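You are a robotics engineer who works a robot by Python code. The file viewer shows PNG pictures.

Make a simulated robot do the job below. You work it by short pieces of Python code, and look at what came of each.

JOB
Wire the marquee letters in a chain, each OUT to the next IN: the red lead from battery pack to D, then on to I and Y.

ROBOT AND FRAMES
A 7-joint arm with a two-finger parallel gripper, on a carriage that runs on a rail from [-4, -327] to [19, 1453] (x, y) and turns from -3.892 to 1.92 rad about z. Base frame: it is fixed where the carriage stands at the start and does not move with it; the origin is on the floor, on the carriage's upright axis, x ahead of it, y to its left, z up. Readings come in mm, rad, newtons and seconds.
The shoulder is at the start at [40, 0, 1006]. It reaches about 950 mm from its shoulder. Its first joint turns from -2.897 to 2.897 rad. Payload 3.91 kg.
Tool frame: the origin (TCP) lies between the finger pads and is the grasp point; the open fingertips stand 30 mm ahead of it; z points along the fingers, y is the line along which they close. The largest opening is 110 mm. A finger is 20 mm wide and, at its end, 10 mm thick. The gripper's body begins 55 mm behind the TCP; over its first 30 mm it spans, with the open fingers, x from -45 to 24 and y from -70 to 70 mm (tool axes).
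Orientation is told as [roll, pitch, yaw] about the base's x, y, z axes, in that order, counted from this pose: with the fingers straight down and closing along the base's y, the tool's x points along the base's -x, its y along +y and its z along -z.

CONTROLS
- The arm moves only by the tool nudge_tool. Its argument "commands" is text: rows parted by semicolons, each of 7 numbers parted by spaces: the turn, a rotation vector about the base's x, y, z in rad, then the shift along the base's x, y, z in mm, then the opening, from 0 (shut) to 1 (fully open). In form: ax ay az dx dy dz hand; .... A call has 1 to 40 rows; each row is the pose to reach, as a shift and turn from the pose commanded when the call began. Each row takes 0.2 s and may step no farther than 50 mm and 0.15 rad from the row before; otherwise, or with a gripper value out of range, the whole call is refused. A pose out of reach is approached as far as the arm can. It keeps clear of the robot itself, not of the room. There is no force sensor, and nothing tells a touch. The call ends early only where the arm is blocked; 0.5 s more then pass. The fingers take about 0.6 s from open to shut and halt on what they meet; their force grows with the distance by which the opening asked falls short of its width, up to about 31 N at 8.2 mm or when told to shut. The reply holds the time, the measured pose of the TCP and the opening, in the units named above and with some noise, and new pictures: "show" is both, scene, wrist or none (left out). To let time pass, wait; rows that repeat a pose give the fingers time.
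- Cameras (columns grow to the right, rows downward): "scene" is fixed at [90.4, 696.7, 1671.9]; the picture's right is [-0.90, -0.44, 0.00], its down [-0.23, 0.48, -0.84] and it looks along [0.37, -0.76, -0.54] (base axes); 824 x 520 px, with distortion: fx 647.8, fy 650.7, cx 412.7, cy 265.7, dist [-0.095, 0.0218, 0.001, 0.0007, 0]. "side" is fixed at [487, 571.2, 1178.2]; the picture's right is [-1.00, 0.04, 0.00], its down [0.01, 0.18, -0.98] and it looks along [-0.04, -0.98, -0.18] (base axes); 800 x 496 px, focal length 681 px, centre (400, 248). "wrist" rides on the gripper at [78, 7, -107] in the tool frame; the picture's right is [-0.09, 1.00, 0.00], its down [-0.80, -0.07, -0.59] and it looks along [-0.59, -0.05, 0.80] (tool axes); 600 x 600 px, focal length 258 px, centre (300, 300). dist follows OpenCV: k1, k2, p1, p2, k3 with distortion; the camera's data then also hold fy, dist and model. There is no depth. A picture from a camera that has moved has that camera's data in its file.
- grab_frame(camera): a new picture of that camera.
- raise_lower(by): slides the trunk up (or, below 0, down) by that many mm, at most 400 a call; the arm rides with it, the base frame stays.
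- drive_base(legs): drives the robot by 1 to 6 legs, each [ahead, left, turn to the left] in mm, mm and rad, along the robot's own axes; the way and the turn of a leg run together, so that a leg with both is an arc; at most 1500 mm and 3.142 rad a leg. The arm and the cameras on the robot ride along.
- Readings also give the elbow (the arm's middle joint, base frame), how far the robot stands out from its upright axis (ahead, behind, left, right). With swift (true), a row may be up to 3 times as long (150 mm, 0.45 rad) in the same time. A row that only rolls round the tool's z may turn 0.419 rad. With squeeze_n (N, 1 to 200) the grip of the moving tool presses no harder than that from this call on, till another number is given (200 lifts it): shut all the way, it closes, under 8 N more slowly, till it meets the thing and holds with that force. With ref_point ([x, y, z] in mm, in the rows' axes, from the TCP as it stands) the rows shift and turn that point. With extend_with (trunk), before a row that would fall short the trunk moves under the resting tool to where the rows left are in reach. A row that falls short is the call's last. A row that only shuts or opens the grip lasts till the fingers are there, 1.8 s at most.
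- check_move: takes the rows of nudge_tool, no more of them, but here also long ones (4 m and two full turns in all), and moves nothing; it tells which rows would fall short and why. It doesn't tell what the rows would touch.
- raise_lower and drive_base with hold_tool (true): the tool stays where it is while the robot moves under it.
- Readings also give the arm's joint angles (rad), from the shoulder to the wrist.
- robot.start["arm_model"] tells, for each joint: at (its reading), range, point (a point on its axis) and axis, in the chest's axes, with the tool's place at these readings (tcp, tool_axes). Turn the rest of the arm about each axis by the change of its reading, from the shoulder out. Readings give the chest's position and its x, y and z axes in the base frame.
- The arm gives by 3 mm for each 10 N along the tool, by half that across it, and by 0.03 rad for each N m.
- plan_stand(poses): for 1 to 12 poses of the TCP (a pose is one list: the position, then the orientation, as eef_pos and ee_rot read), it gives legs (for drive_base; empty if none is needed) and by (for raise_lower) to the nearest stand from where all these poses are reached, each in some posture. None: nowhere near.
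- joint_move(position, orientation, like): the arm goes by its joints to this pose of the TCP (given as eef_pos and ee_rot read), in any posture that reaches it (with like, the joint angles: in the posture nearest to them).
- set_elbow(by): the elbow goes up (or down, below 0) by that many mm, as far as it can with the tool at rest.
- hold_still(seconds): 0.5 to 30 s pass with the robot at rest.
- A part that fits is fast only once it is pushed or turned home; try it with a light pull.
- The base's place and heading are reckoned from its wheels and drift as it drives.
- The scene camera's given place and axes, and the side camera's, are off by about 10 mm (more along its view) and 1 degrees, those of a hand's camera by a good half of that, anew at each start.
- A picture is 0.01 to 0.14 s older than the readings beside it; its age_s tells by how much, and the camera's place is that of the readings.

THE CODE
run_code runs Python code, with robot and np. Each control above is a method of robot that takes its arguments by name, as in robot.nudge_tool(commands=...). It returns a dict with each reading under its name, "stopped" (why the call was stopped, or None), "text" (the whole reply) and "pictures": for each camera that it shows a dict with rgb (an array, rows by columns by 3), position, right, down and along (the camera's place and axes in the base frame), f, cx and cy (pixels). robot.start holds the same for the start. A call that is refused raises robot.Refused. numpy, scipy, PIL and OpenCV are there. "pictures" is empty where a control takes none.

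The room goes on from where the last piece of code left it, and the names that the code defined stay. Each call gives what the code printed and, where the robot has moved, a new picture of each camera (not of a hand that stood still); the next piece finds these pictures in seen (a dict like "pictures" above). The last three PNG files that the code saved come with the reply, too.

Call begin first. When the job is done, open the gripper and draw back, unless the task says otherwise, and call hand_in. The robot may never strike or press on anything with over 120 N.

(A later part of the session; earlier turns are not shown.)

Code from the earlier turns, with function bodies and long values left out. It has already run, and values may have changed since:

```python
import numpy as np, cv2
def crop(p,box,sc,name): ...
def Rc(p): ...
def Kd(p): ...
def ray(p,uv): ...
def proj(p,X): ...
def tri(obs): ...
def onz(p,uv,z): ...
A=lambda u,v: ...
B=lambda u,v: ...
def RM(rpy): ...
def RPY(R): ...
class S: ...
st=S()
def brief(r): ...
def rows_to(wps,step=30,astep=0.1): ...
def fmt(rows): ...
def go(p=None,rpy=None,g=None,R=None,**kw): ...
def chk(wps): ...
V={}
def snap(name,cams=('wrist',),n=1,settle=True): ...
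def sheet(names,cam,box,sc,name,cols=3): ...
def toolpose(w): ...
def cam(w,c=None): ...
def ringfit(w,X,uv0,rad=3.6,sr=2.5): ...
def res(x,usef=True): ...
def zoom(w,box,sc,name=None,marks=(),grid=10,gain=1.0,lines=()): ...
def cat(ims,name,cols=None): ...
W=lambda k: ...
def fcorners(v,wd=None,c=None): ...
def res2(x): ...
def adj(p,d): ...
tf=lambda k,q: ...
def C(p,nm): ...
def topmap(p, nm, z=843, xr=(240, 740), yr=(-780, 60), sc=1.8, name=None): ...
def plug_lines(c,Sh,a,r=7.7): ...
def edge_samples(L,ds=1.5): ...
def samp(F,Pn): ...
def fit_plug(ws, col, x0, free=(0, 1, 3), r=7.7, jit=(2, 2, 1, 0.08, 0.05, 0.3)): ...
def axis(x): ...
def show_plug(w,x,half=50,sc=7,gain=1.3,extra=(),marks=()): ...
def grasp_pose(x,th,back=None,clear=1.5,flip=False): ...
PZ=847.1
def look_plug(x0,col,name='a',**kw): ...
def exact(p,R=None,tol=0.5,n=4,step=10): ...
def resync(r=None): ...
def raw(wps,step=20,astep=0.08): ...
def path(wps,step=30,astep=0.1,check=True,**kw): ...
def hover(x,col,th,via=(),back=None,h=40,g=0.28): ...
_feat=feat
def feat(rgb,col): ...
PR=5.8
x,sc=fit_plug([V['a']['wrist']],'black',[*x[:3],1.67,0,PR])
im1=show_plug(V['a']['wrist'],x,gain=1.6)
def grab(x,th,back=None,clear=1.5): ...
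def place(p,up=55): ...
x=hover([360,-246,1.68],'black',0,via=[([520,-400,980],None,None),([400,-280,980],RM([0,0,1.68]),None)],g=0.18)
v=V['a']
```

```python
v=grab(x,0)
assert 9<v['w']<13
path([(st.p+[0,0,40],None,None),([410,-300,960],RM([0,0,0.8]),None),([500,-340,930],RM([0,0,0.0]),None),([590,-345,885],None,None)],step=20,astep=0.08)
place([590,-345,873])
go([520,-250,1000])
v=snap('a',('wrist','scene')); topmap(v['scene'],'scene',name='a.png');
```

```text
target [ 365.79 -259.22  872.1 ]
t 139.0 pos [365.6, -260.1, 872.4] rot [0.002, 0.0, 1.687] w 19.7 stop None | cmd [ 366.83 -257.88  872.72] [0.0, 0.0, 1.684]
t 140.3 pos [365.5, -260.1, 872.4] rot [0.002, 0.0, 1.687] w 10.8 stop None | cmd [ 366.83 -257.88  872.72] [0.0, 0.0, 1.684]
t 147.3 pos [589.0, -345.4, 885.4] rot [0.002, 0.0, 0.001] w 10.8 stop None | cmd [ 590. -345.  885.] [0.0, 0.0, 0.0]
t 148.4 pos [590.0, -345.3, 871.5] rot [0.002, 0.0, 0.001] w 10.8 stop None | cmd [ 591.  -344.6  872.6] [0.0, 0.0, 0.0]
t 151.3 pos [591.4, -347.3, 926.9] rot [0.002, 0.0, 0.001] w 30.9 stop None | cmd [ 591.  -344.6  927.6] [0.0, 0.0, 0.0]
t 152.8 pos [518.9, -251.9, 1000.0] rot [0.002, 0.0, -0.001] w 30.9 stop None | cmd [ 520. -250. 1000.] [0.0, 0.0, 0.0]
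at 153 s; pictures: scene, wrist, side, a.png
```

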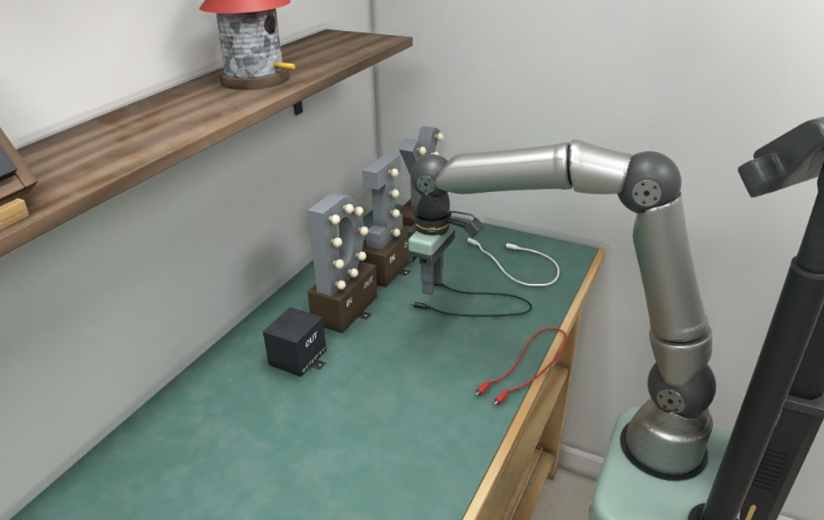

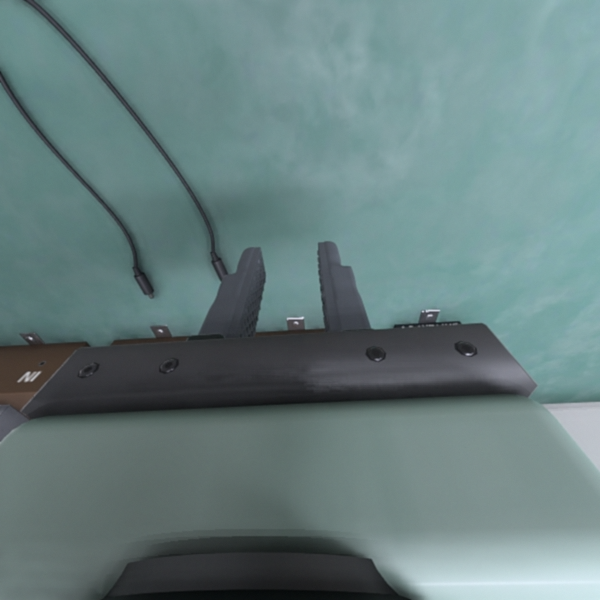

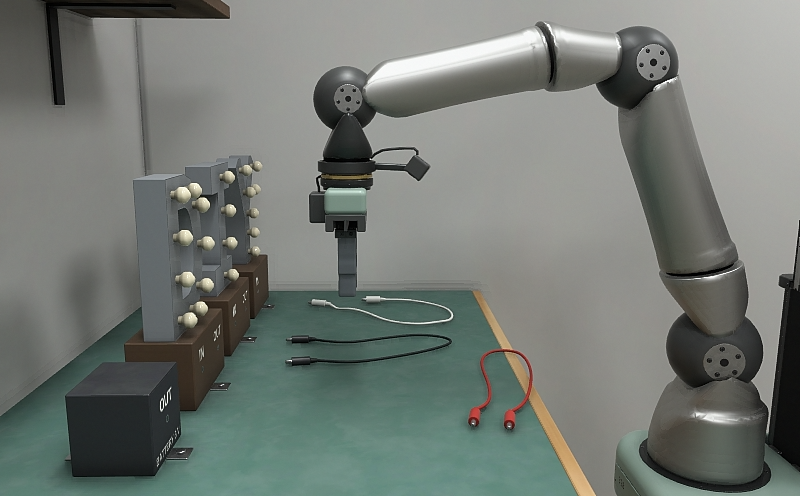

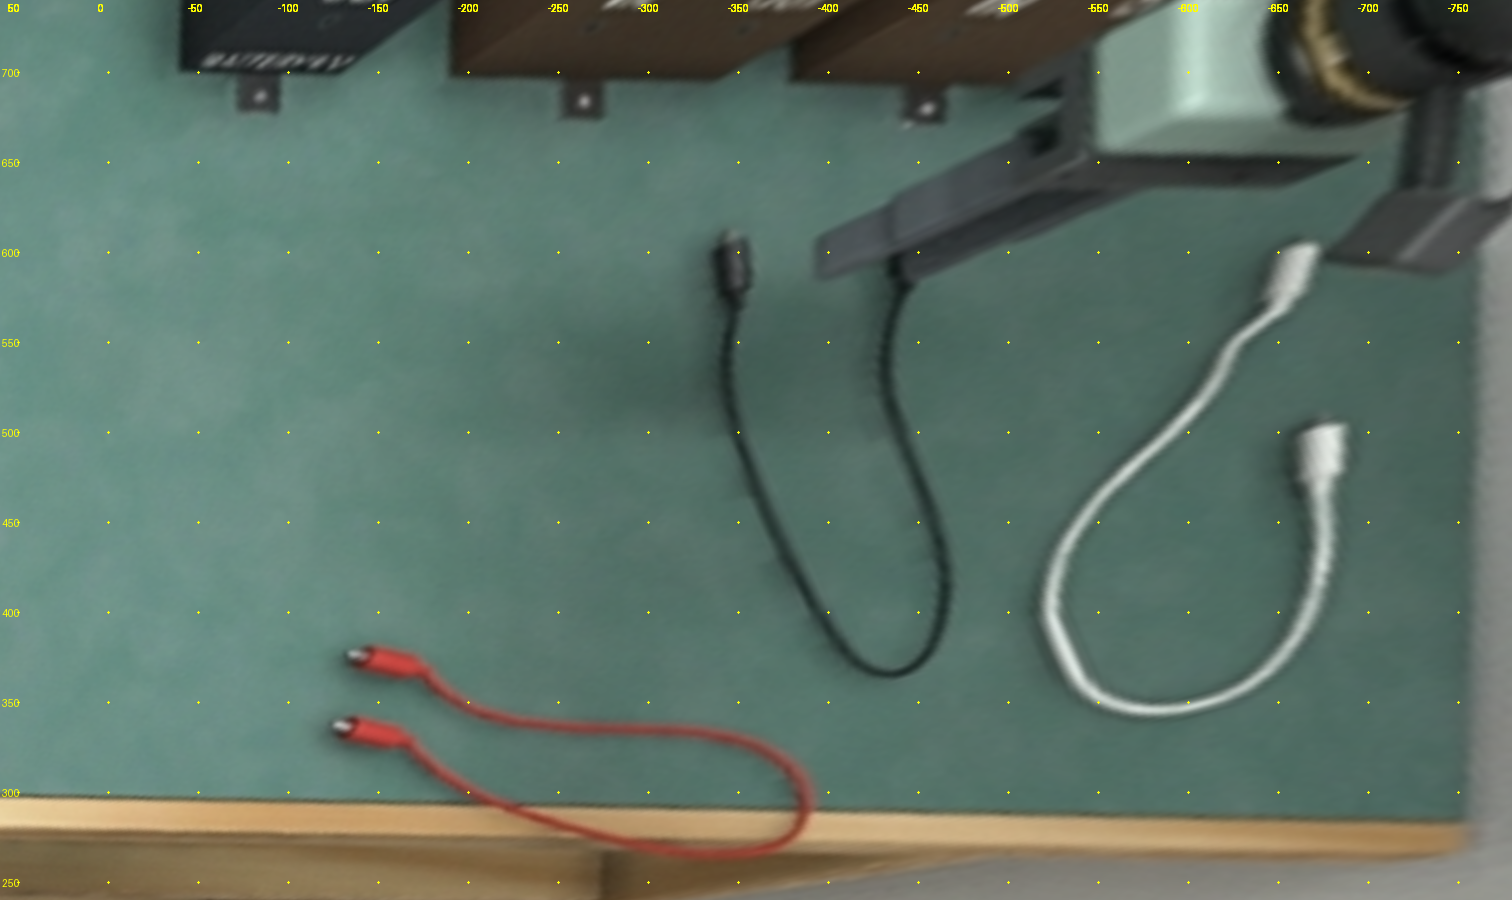

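```python
x=hover([375,-143,1.37],'red',0,via=[([400,-170,980],RM([0,0,1.37]),None)],g=0.24)
v=grab(x,0)
assert 9<v['w']<13
path([(st.p+[0,0,40],None,None),([430,-170,960],RM([0,0,0.7]),None),([520,-200,930],RM([0,0,0.0]),None),([595,-220,885],None,None)],step=15,astep=0.08)
place([595,-220,873])
go([500,-130,1000])
v=snap('a',('wrist','scene')); topmap(v['scene'],'scene',name='b.png');
```

```text
t 159.9 pos [370.0, -155.3, 911.3] rot [0.002, -0.005, 1.369] w 26.8 stop None | cmd [ 372.41 -155.74  912.1 ] [0.0, 0.0, 1.37]
plug [ 373.78 -140.36  847.1 ] yaw 1.347 score 67.9
t 161.1 pos [370.8, -154.3, 886.5] rot [0.002, -0.003, 1.35] w 26.8 stop None | cmd [ 370.89 -153.03  888.1 ] [0.0, 0.0, 1.347]
plug [ 373.1  -141.31  847.1 ] yaw 1.343 score 65.3
[0.162, -0.009, 0.49, 2.18, 0.009, 0.969, -1.025]
target [ 370.16 -153.97  872.1 ]
t 164.5 pos [371.2, -153.7, 873.5] rot [0.002, -0.004, 1.343] w 26.8 stop None | cmd [ 371.71 -151.94  872.1 ] [0.0, 0.0, 1.343]
t 165.8 pos [371.2, -153.8, 873.0] rot [0.002, -0.004, 1.343] w 11.0 stop None | cmd [ 371.71 -151.94  872.1 ] [0.0, 0.0, 1.343]
t 172.1 pos [593.9, -221.0, 884.8] rot [0.0, 0.001, 0.008] w 11.0 stop None | cmd [ 595. -220.  885.] [0.0, 0.0, 0.0]
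t 173.2 pos [593.9, -220.9, 872.8] rot [0.0, 0.001, 0.008] w 11.0 stop None | cmd [ 596.1 -219.   873.2] [0.0, 0.0, 0.0]
t 175.3 pos [594.9, -220.7, 928.2] rot [-0.001, 0.001, -0.004] w 31.5 stop None | cmd [ 596.1 -219.   928.2] [0.0, 0.0, 0.0]
t 176.7 pos [499.2, -131.8, 999.3] rot [-0.001, -0.003, -0.002] w 31.5 stop None | cmd [ 500. -130. 1000.] [0.0, 0.0, 0.0]
at 177 s; pictures: scene, wrist, side, a.png, b.png
```

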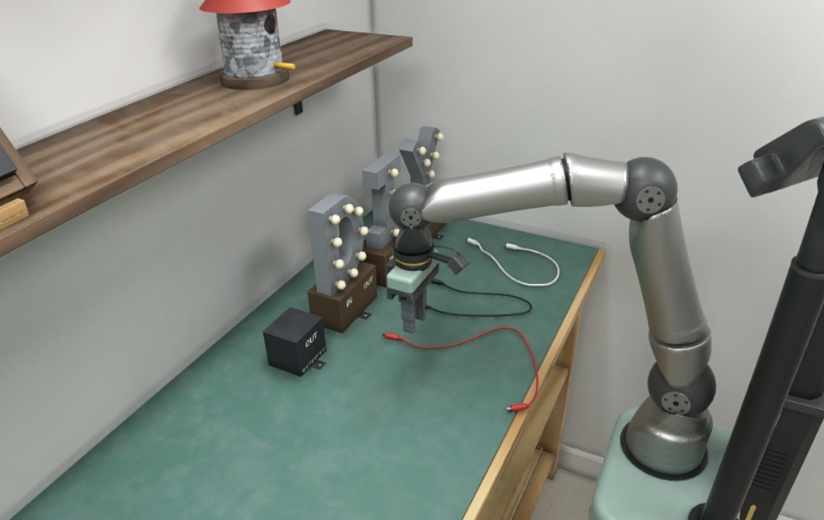

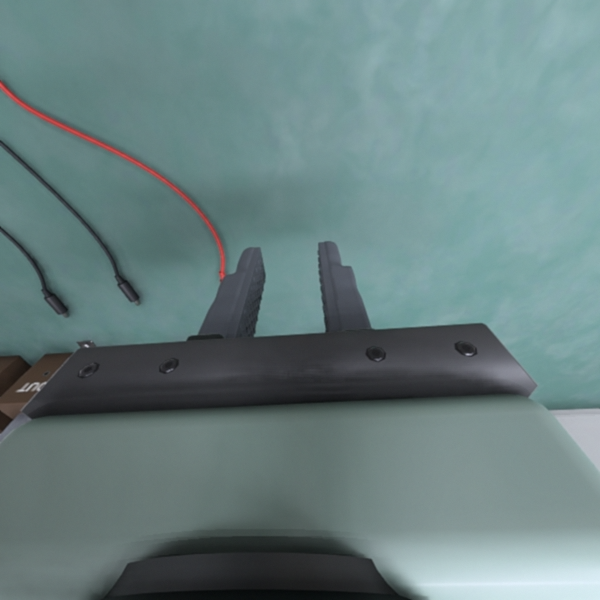

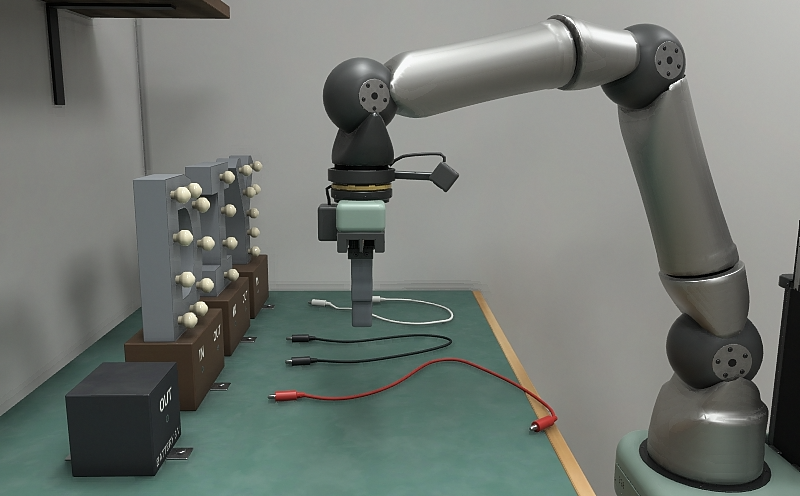

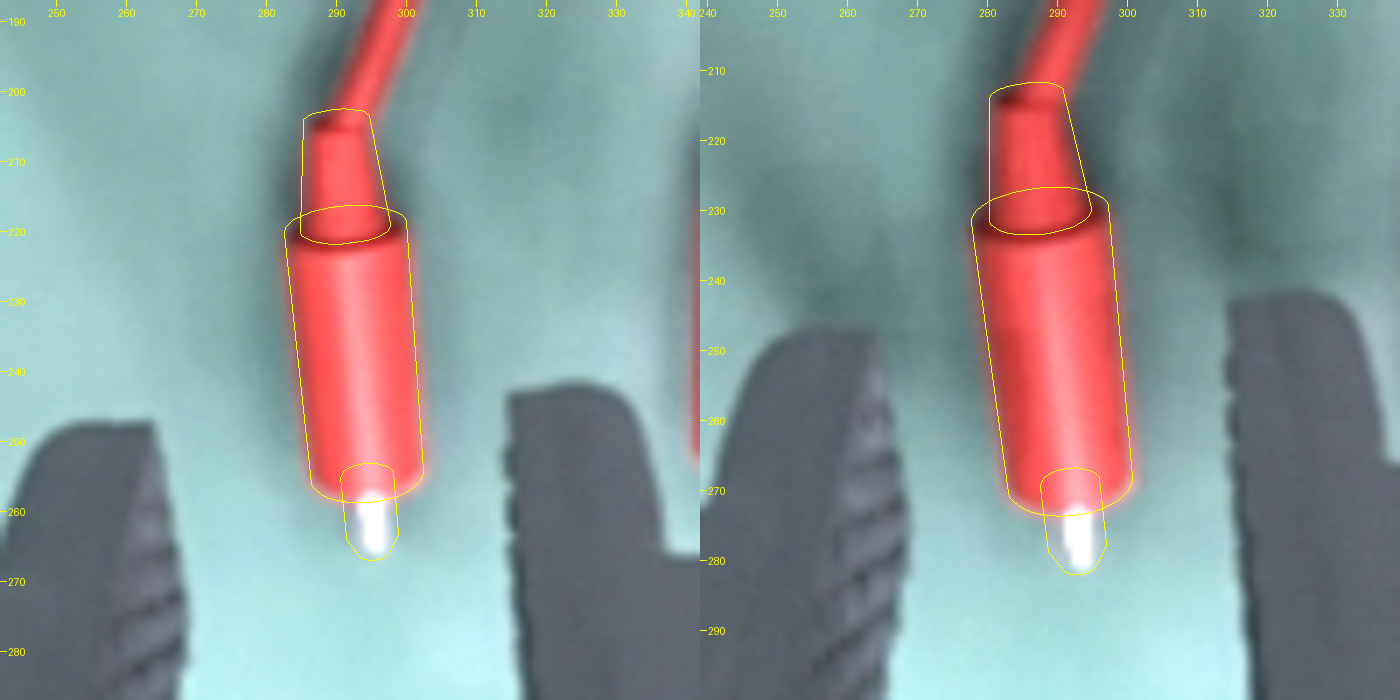

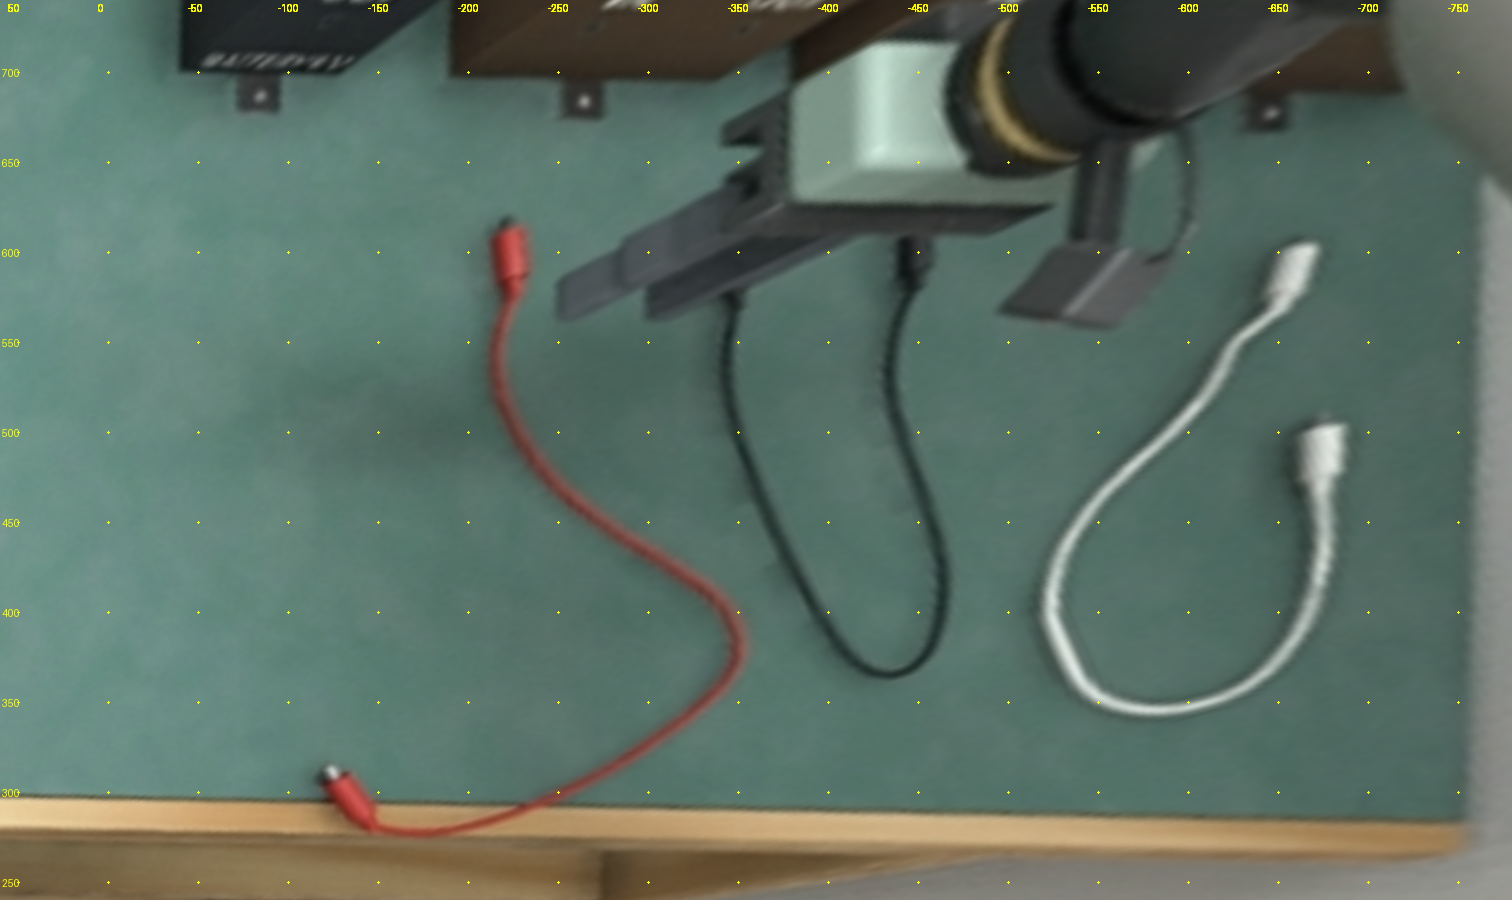

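```python
x=hover([307,-127,0.75],'red',0,via=[([340,-140,980],RM([0,0,0.75]),None)],g=0.26)
```

```text
t 180.0 pos [297.6, -138.0, 912.1] rot [-0.004, -0.002, 0.752] w 28.1 stop None | cmd [ 297.49 -135.86  912.1 ] [0.0, 0.0, 0.75]
plug [ 307.48 -125.19  847.1 ] yaw 0.685 score 50.9
t 181.2 pos [295.4, -135.1, 889.0] rot [-0.004, -0.002, 0.69] w 28.1 stop None | cmd [ 297.41 -133.42  888.1 ] [0.0, 0.0, 0.685]
plug [ 306.98 -126.52  847.1 ] yaw 0.702 score 50.3
[0.087, -0.197, 0.511, 2.342, 0.113, 0.972, -0.335]
at 182 s; pictures: scene, wrist, side, a.png
```

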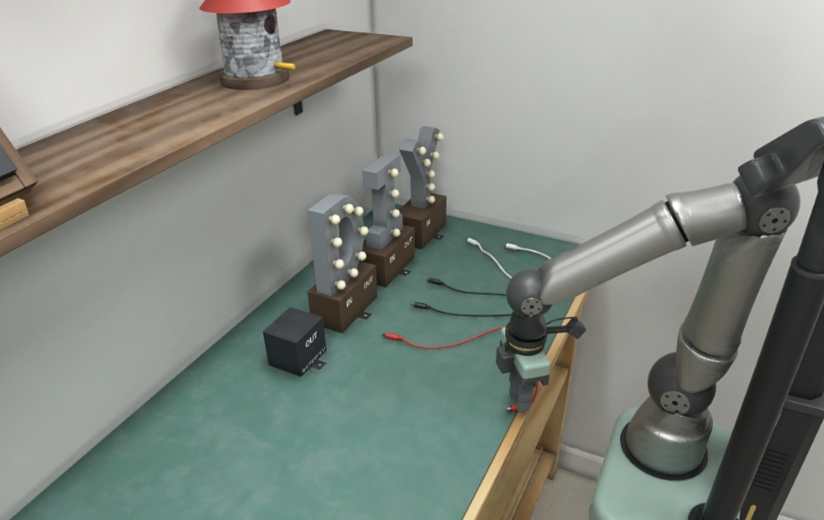

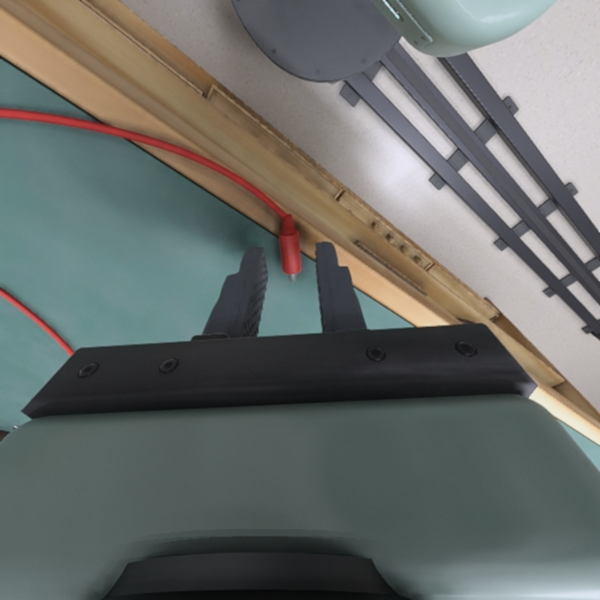

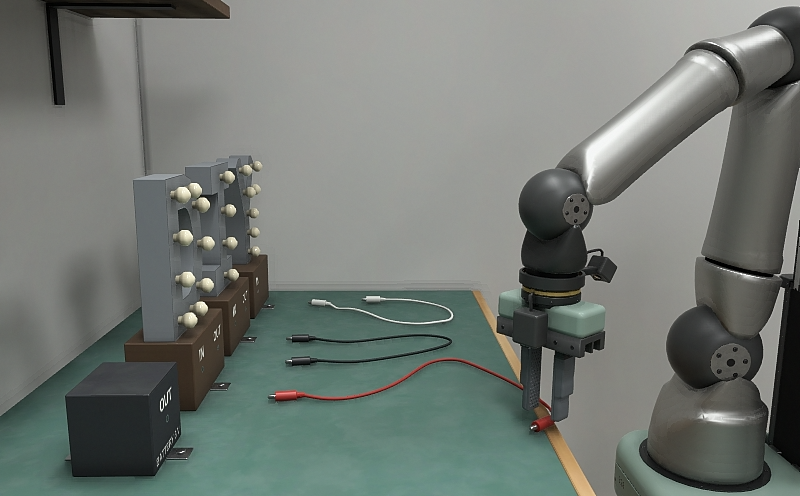

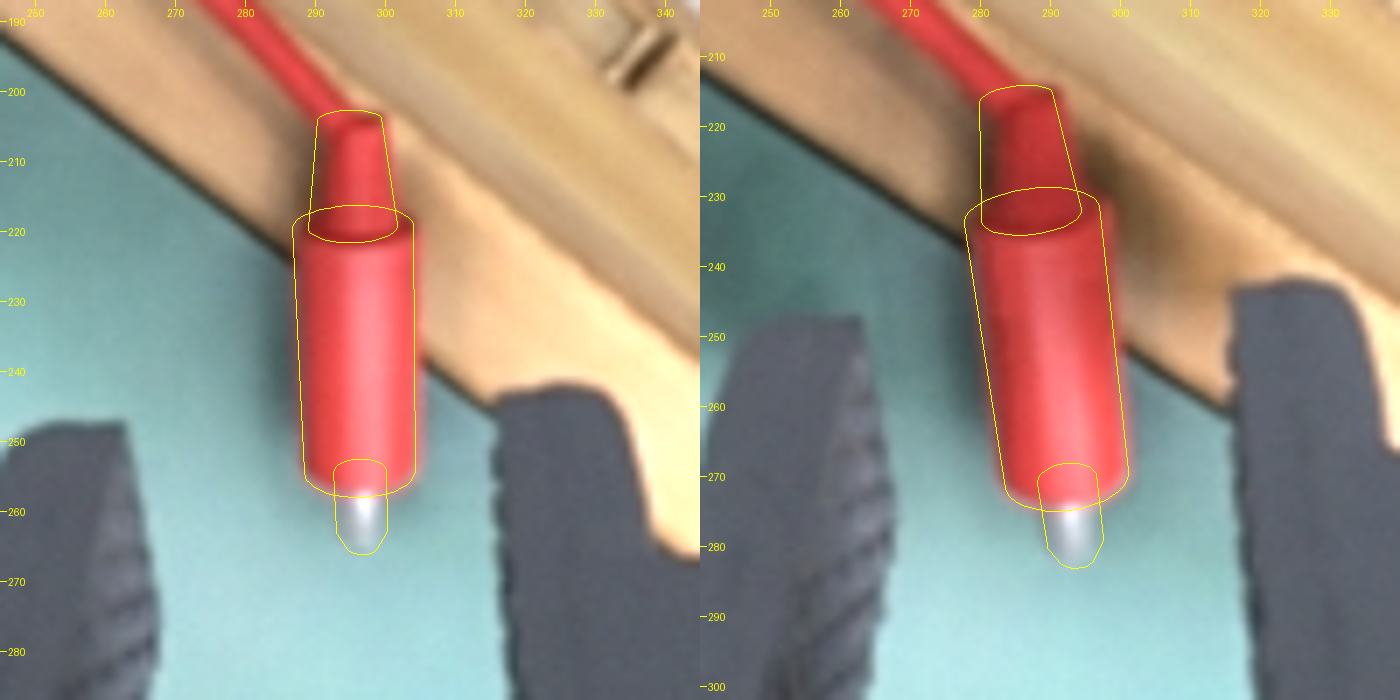

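```python
x[3]=0.66
v=grab(x,0)
assert 9<v['w']<13
path([(st.p+[0,0,40],None,None),([370,-90,950],RM([0,0,0.5]),None),([480,-70,930],RM([0,0,0.0]),None),([580,-86,885],None,None)],step=15,astep=0.08)
place([580,-86,873])
go([560,-86,960])
v=snap('a',('wrist','scene')); topmap(v['scene'],'scene',name='b.png');
```

```text
target [ 296.71 -134.49  872.1 ]
t 184.0 pos [297.1, -134.3, 872.3] rot [-0.003, 0.0, 0.665] w 28.1 stop None | cmd [ 297.82 -132.93  871.58] [0.0, 0.0, 0.66]
t 185.3 pos [297.0, -134.4, 872.4] rot [-0.003, -0.001, 0.658] w 10.9 stop None | cmd [ 297.82 -132.93  871.58] [0.0, 0.0, 0.66]
t 191.5 pos [578.7, -86.9, 884.9] rot [0.001, 0.001, 0.004] w 10.9 stop None | cmd [580. -86. 885.] [0.0, 0.0, 0.0]
t 192.5 pos [580.1, -87.5, 873.9] rot [0.001, 0.001, 0.004] w 10.9 stop None | cmd [581.3 -85.1 873.1] [0.0, 0.0, 0.0]
t 195.1 pos [578.4, -86.4, 929.1] rot [0.001, 0.0, 0.0] w 31.3 stop None | cmd [581.3 -85.1 928.1] [0.0, 0.0, 0.0]
t 195.8 pos [557.6, -87.3, 960.3] rot [0.001, 0.0, -0.002] w 31.3 stop None | cmd [560. -86. 960.] [0.0, 0.0, 0.0]
at 196 s; pictures: scene, wrist, side, b.png
```

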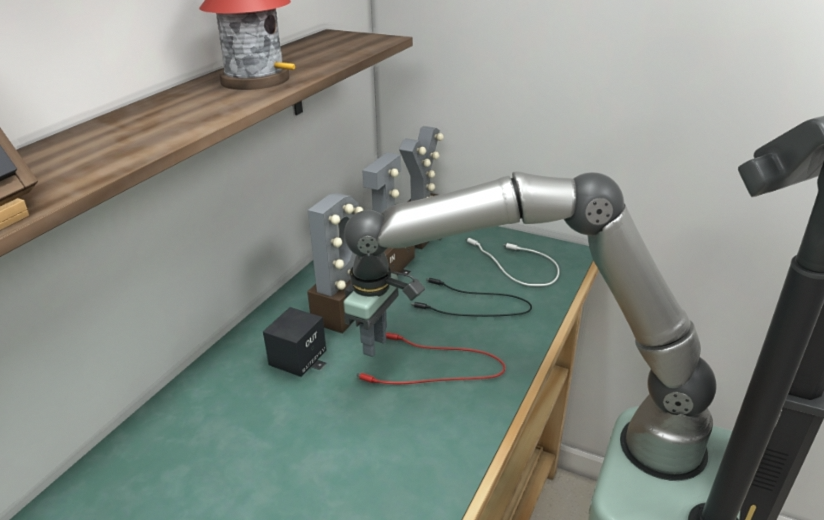

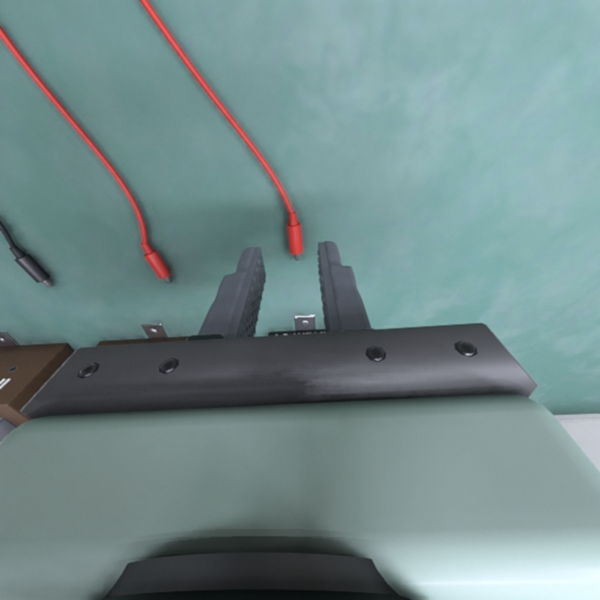

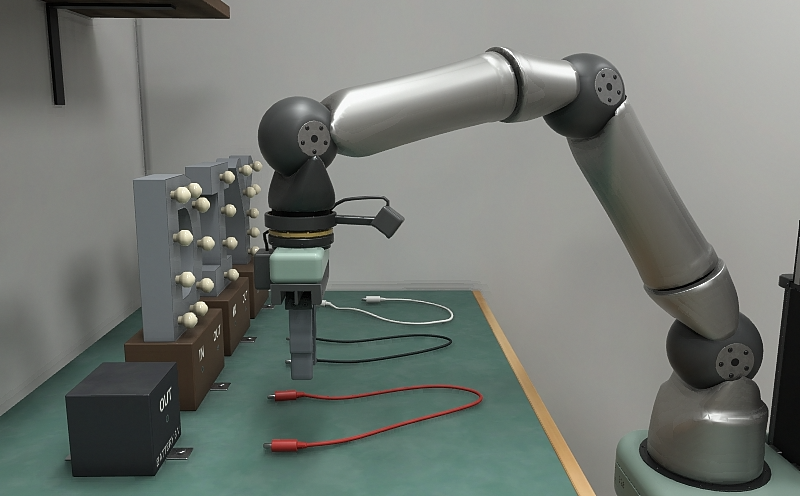

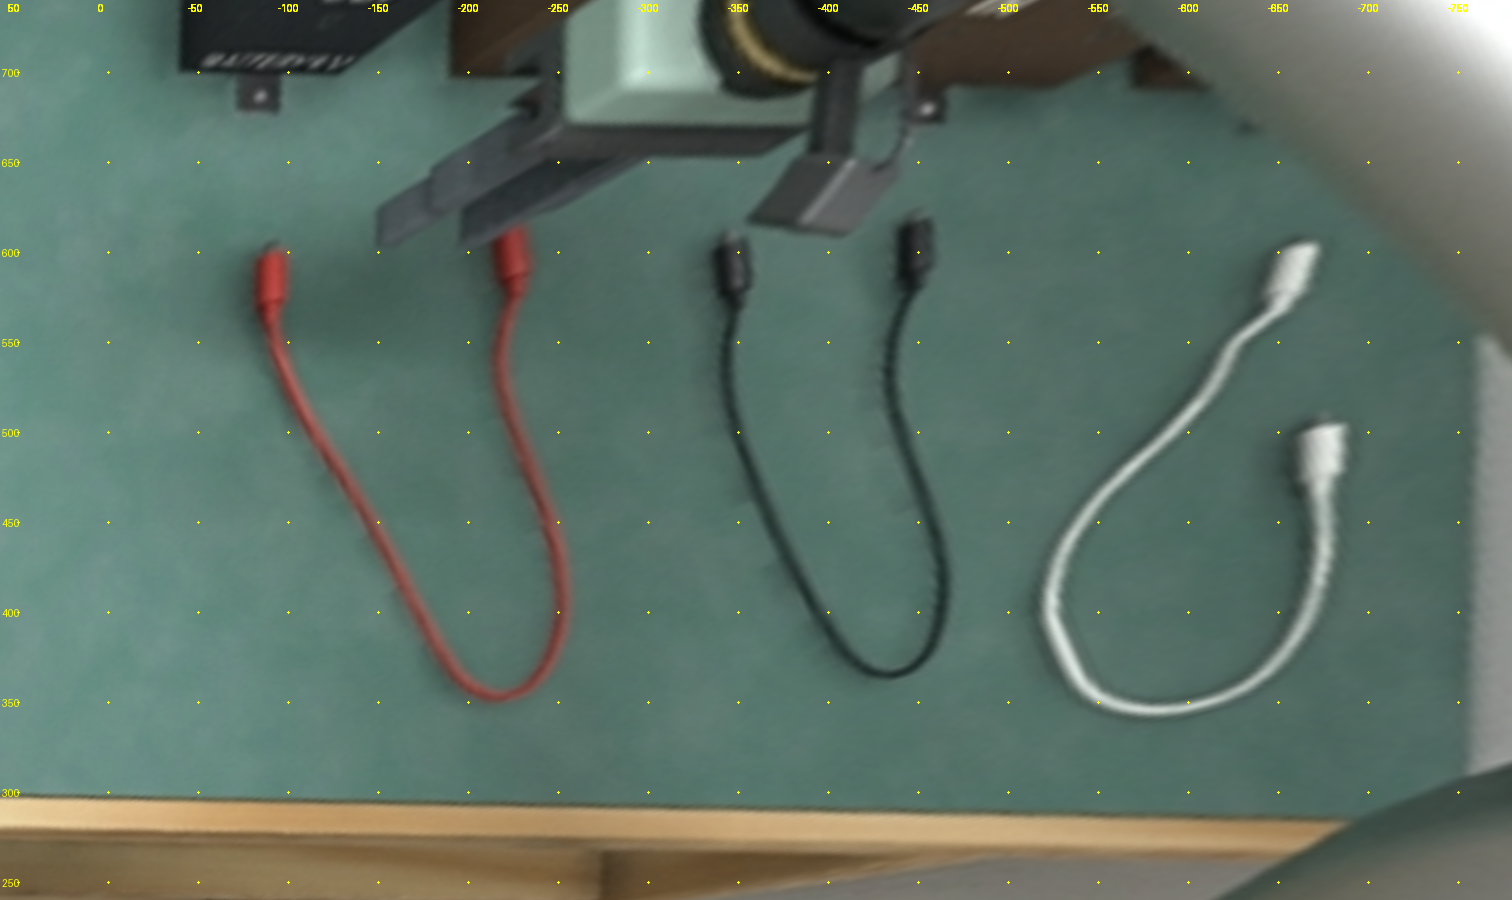

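```python
TH=0.5; BACK=27.0
x=hover([594,-87,0.0],'red',TH,back=BACK,g=0.26)
```

```text
t 198.0 pos [565.2, -87.6, 913.0] rot [0.001, -0.502, -0.002] w 28.1 stop None | cmd [567.   -87.   913.22] [0.0, -0.5, 0.0]
plug [594.54 -87.01 847.1 ] yaw 0.014 score 62.2
t 199.2 pos [564.9, -88.2, 890.4] rot [0.0, -0.5, 0.017] w 28.1 stop None | cmd [567.54 -87.4  889.22] [0.0, -0.5, 0.014]
plug [594.67 -87.67 847.1 ] yaw 0.008 score 64.5
[-0.099, 0.312, 0.353, 1.866, -0.559, 0.579, 0.808]
at 200 s; pictures: scene, wrist, side, a.png
```

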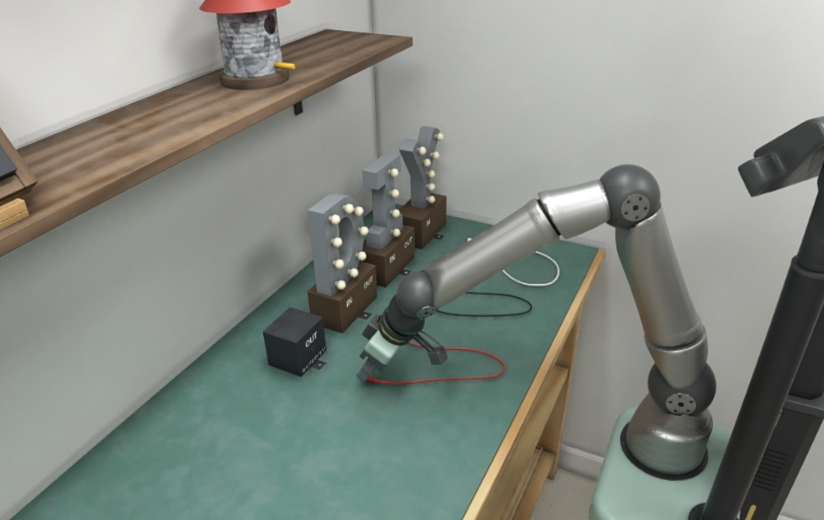

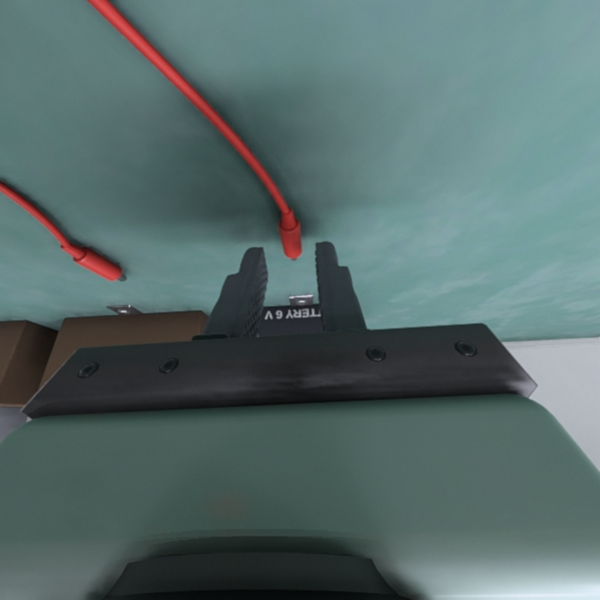

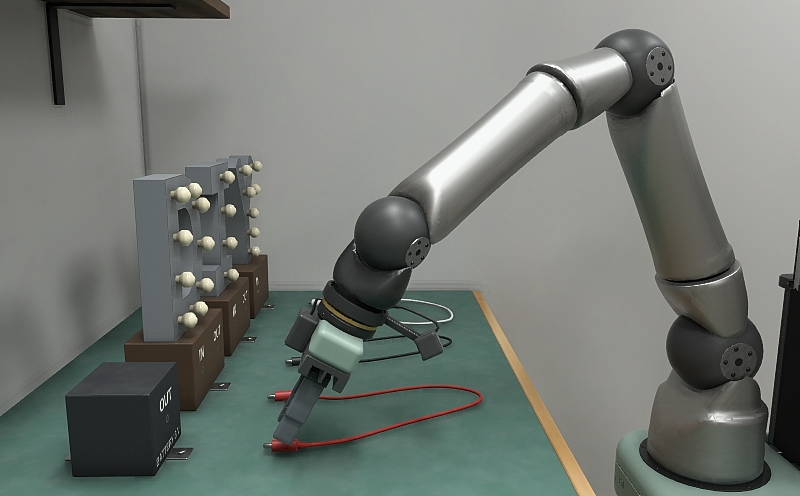

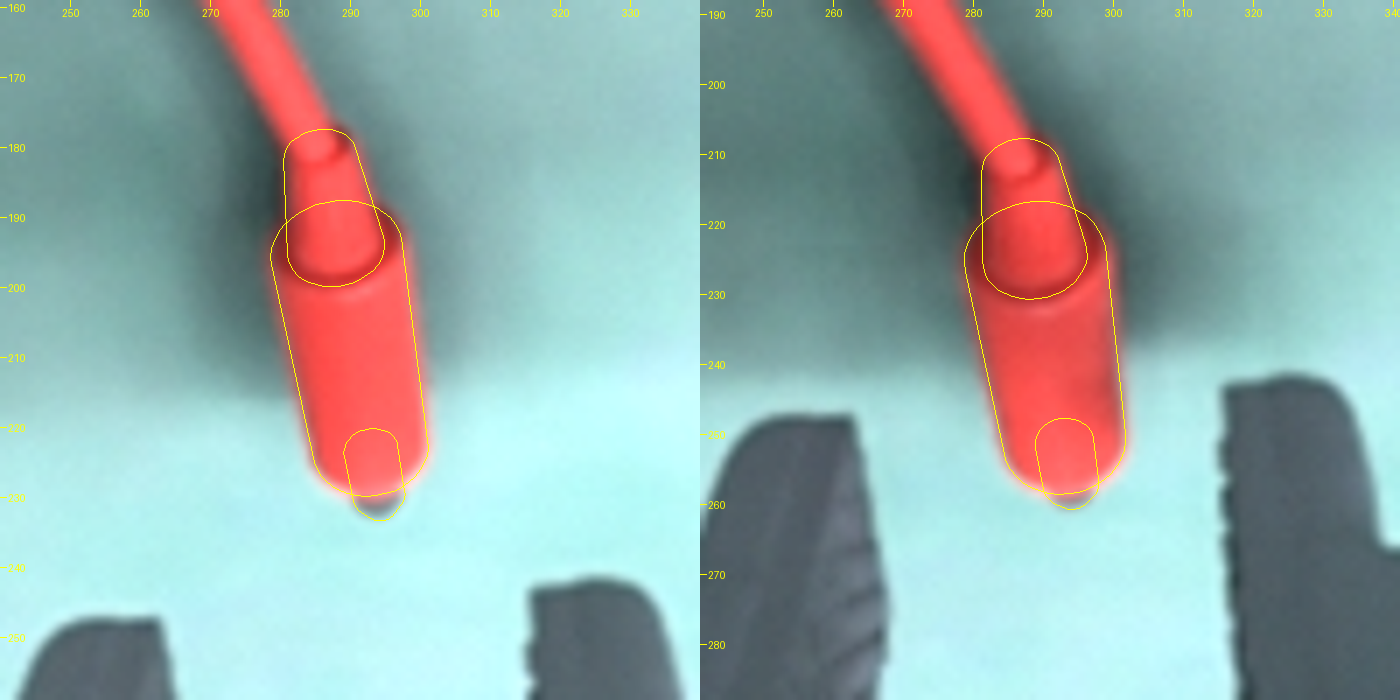

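```python
gp,gR=grasp_pose(x,TH,back=BACK,clear=0); print(gp)
off=st.p-np.array(st.last['eef_pos']); go(gp+off+[0,0,6],R=gR,step=6)
off=st.p-np.array(st.last['eef_pos']); off[2]=0
for dz in (2,0.5,-1,-2.5):
    go(gp+off+[0,0,dz])
v=snap('pre',('wrist','side'))
x2,sc=fit_plug([v['wrist']],'red',x); print(x2, v['R'].T@(x2[:3]-v['p']), x2[:3]-v['p'])
def side_zoom(v,X,half=40,sc=9,marks=(),gain=1.5,lines=()):
    c=C(v['side'],'side'); u=proj(c,X); return zoom(v['side'],(int(u[0]-half),int(u[1]-half),int(u[0]+half),int(u[1]+half)),sc,gain=gain,marks=marks,lines=lines)
cat([show_plug(v['wrist'],x2),side_zoom(v,x2[:3]-[10,0,0])],'a.png')
```

```text
[567.67 -87.88 871.72]
t 200.6 pos [569.0, -88.1, 876.2] rot [0.001, -0.501, 0.006] w 28.1 stop None | cmd [570.32 -87.17 876.24] [-0.0, -0.5, 0.008]
t 201.1 pos [567.9, -88.3, 872.5] rot [0.001, -0.501, 0.006] w 28.1 stop None | cmd [568.99 -86.95 873.72] [-0.0, -0.5, 0.008]
t 201.6 pos [567.8, -87.4, 871.9] rot [0.001, -0.501, 0.006] w 28.1 stop None | cmd [568.99 -86.95 872.22] [-0.0, -0.5, 0.008]
t 202.1 pos [567.8, -88.2, 871.0] rot [-0.001, -0.503, 0.007] w 28.1 stop None | cmd [568.99 -86.95 870.72] [-0.0, -0.5, 0.008]
t 202.4 pos [567.8, -88.1, 871.0] rot [-0.001, -0.504, 0.007] w 28.1 stop None | cmd [568.99 -86.95 869.22] [-0.0, -0.5, 0.008]
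[594.96 -87.03 847.1    0.02   0.     5.8 ] [-12.24   0.91  34.05] [ 27.16   1.07 -23.9 ]
at 203 s; pictures: scene, wrist, side, a.png
```

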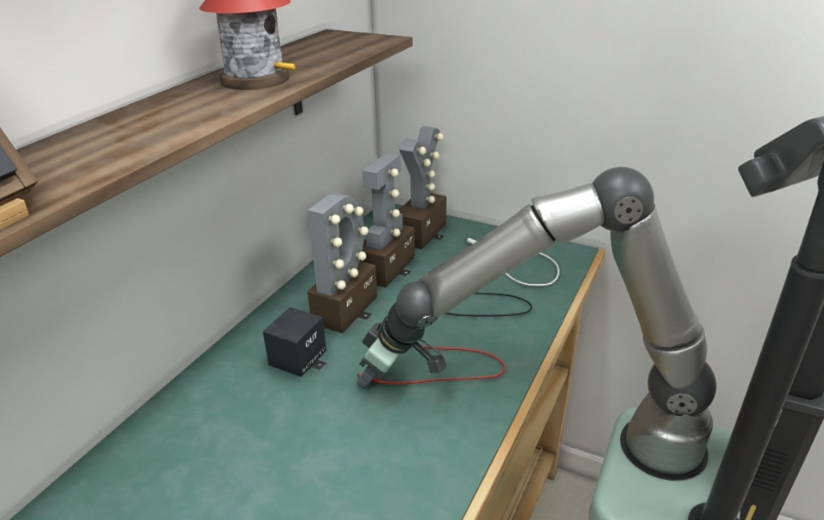

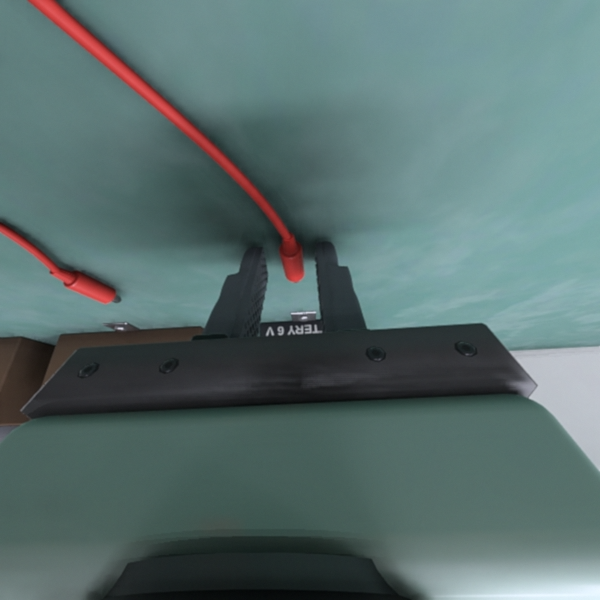

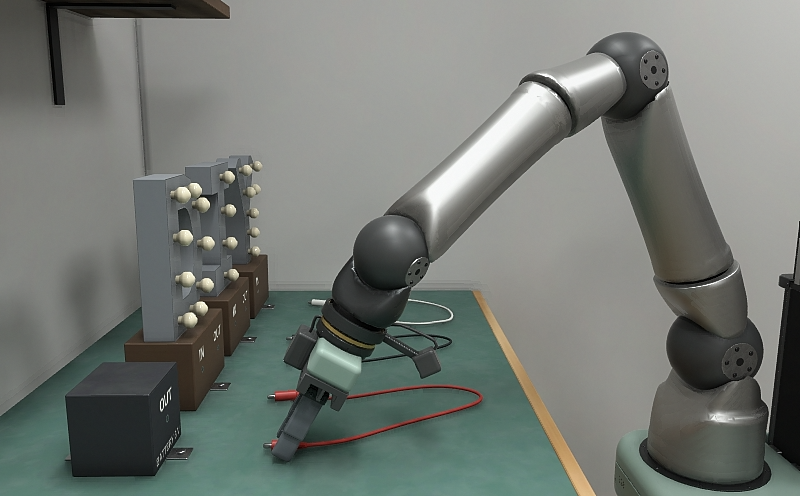

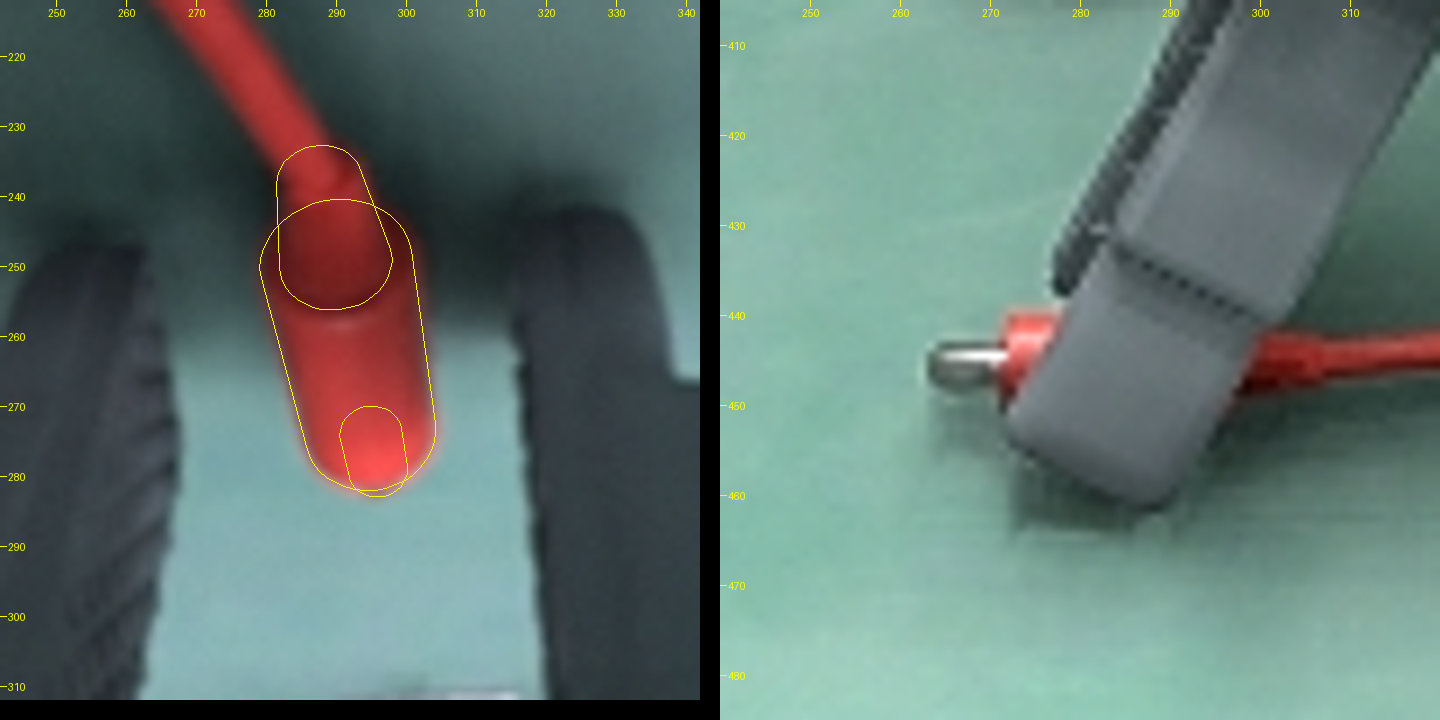

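```python
go([st.p[0],st.p[1]+0.6,871.3])
path([(None,None,0.0),(None,None,0.0)])
v=snap('held',('wrist','side'))
YAW=-0.018
path([(st.p+[0,0,25],None,None),([620,-86,906],RM([0,-TH,YAW]),None)],step=12)
v2=snap('a',('wrist','side'),2)
cat([zoom(v['wrist'],(250,220,330,310),8,gain=1.4),side_zoom(v,x2[:3]-[10,0,0]),zoom(v2['wrist'],(250,220,330,310),8,gain=1.4),side_zoom(v2,[665,-86,880],50,7)],'a.png',2)
```

```text
t 203.5 pos [566.5, -87.3, 871.5] rot [-0.001, -0.503, 0.007] w 28.1 stop None | cmd [568.99 -86.35 871.3 ] [-0.0, -0.5, 0.008]
t 204.2 pos [566.4, -87.4, 871.5] rot [-0.002, -0.501, 0.006] w 11.0 stop None | cmd [568.99 -86.35 871.3 ] [-0.0, -0.5, 0.008]
t 206.9 pos [619.0, -87.5, 905.0] rot [0.003, -0.502, -0.016] w 11.0 stop None | cmd [620. -86. 906.] [0.0, -0.5, -0.018]
at 208 s; pictures: scene, wrist, side, a.png
```

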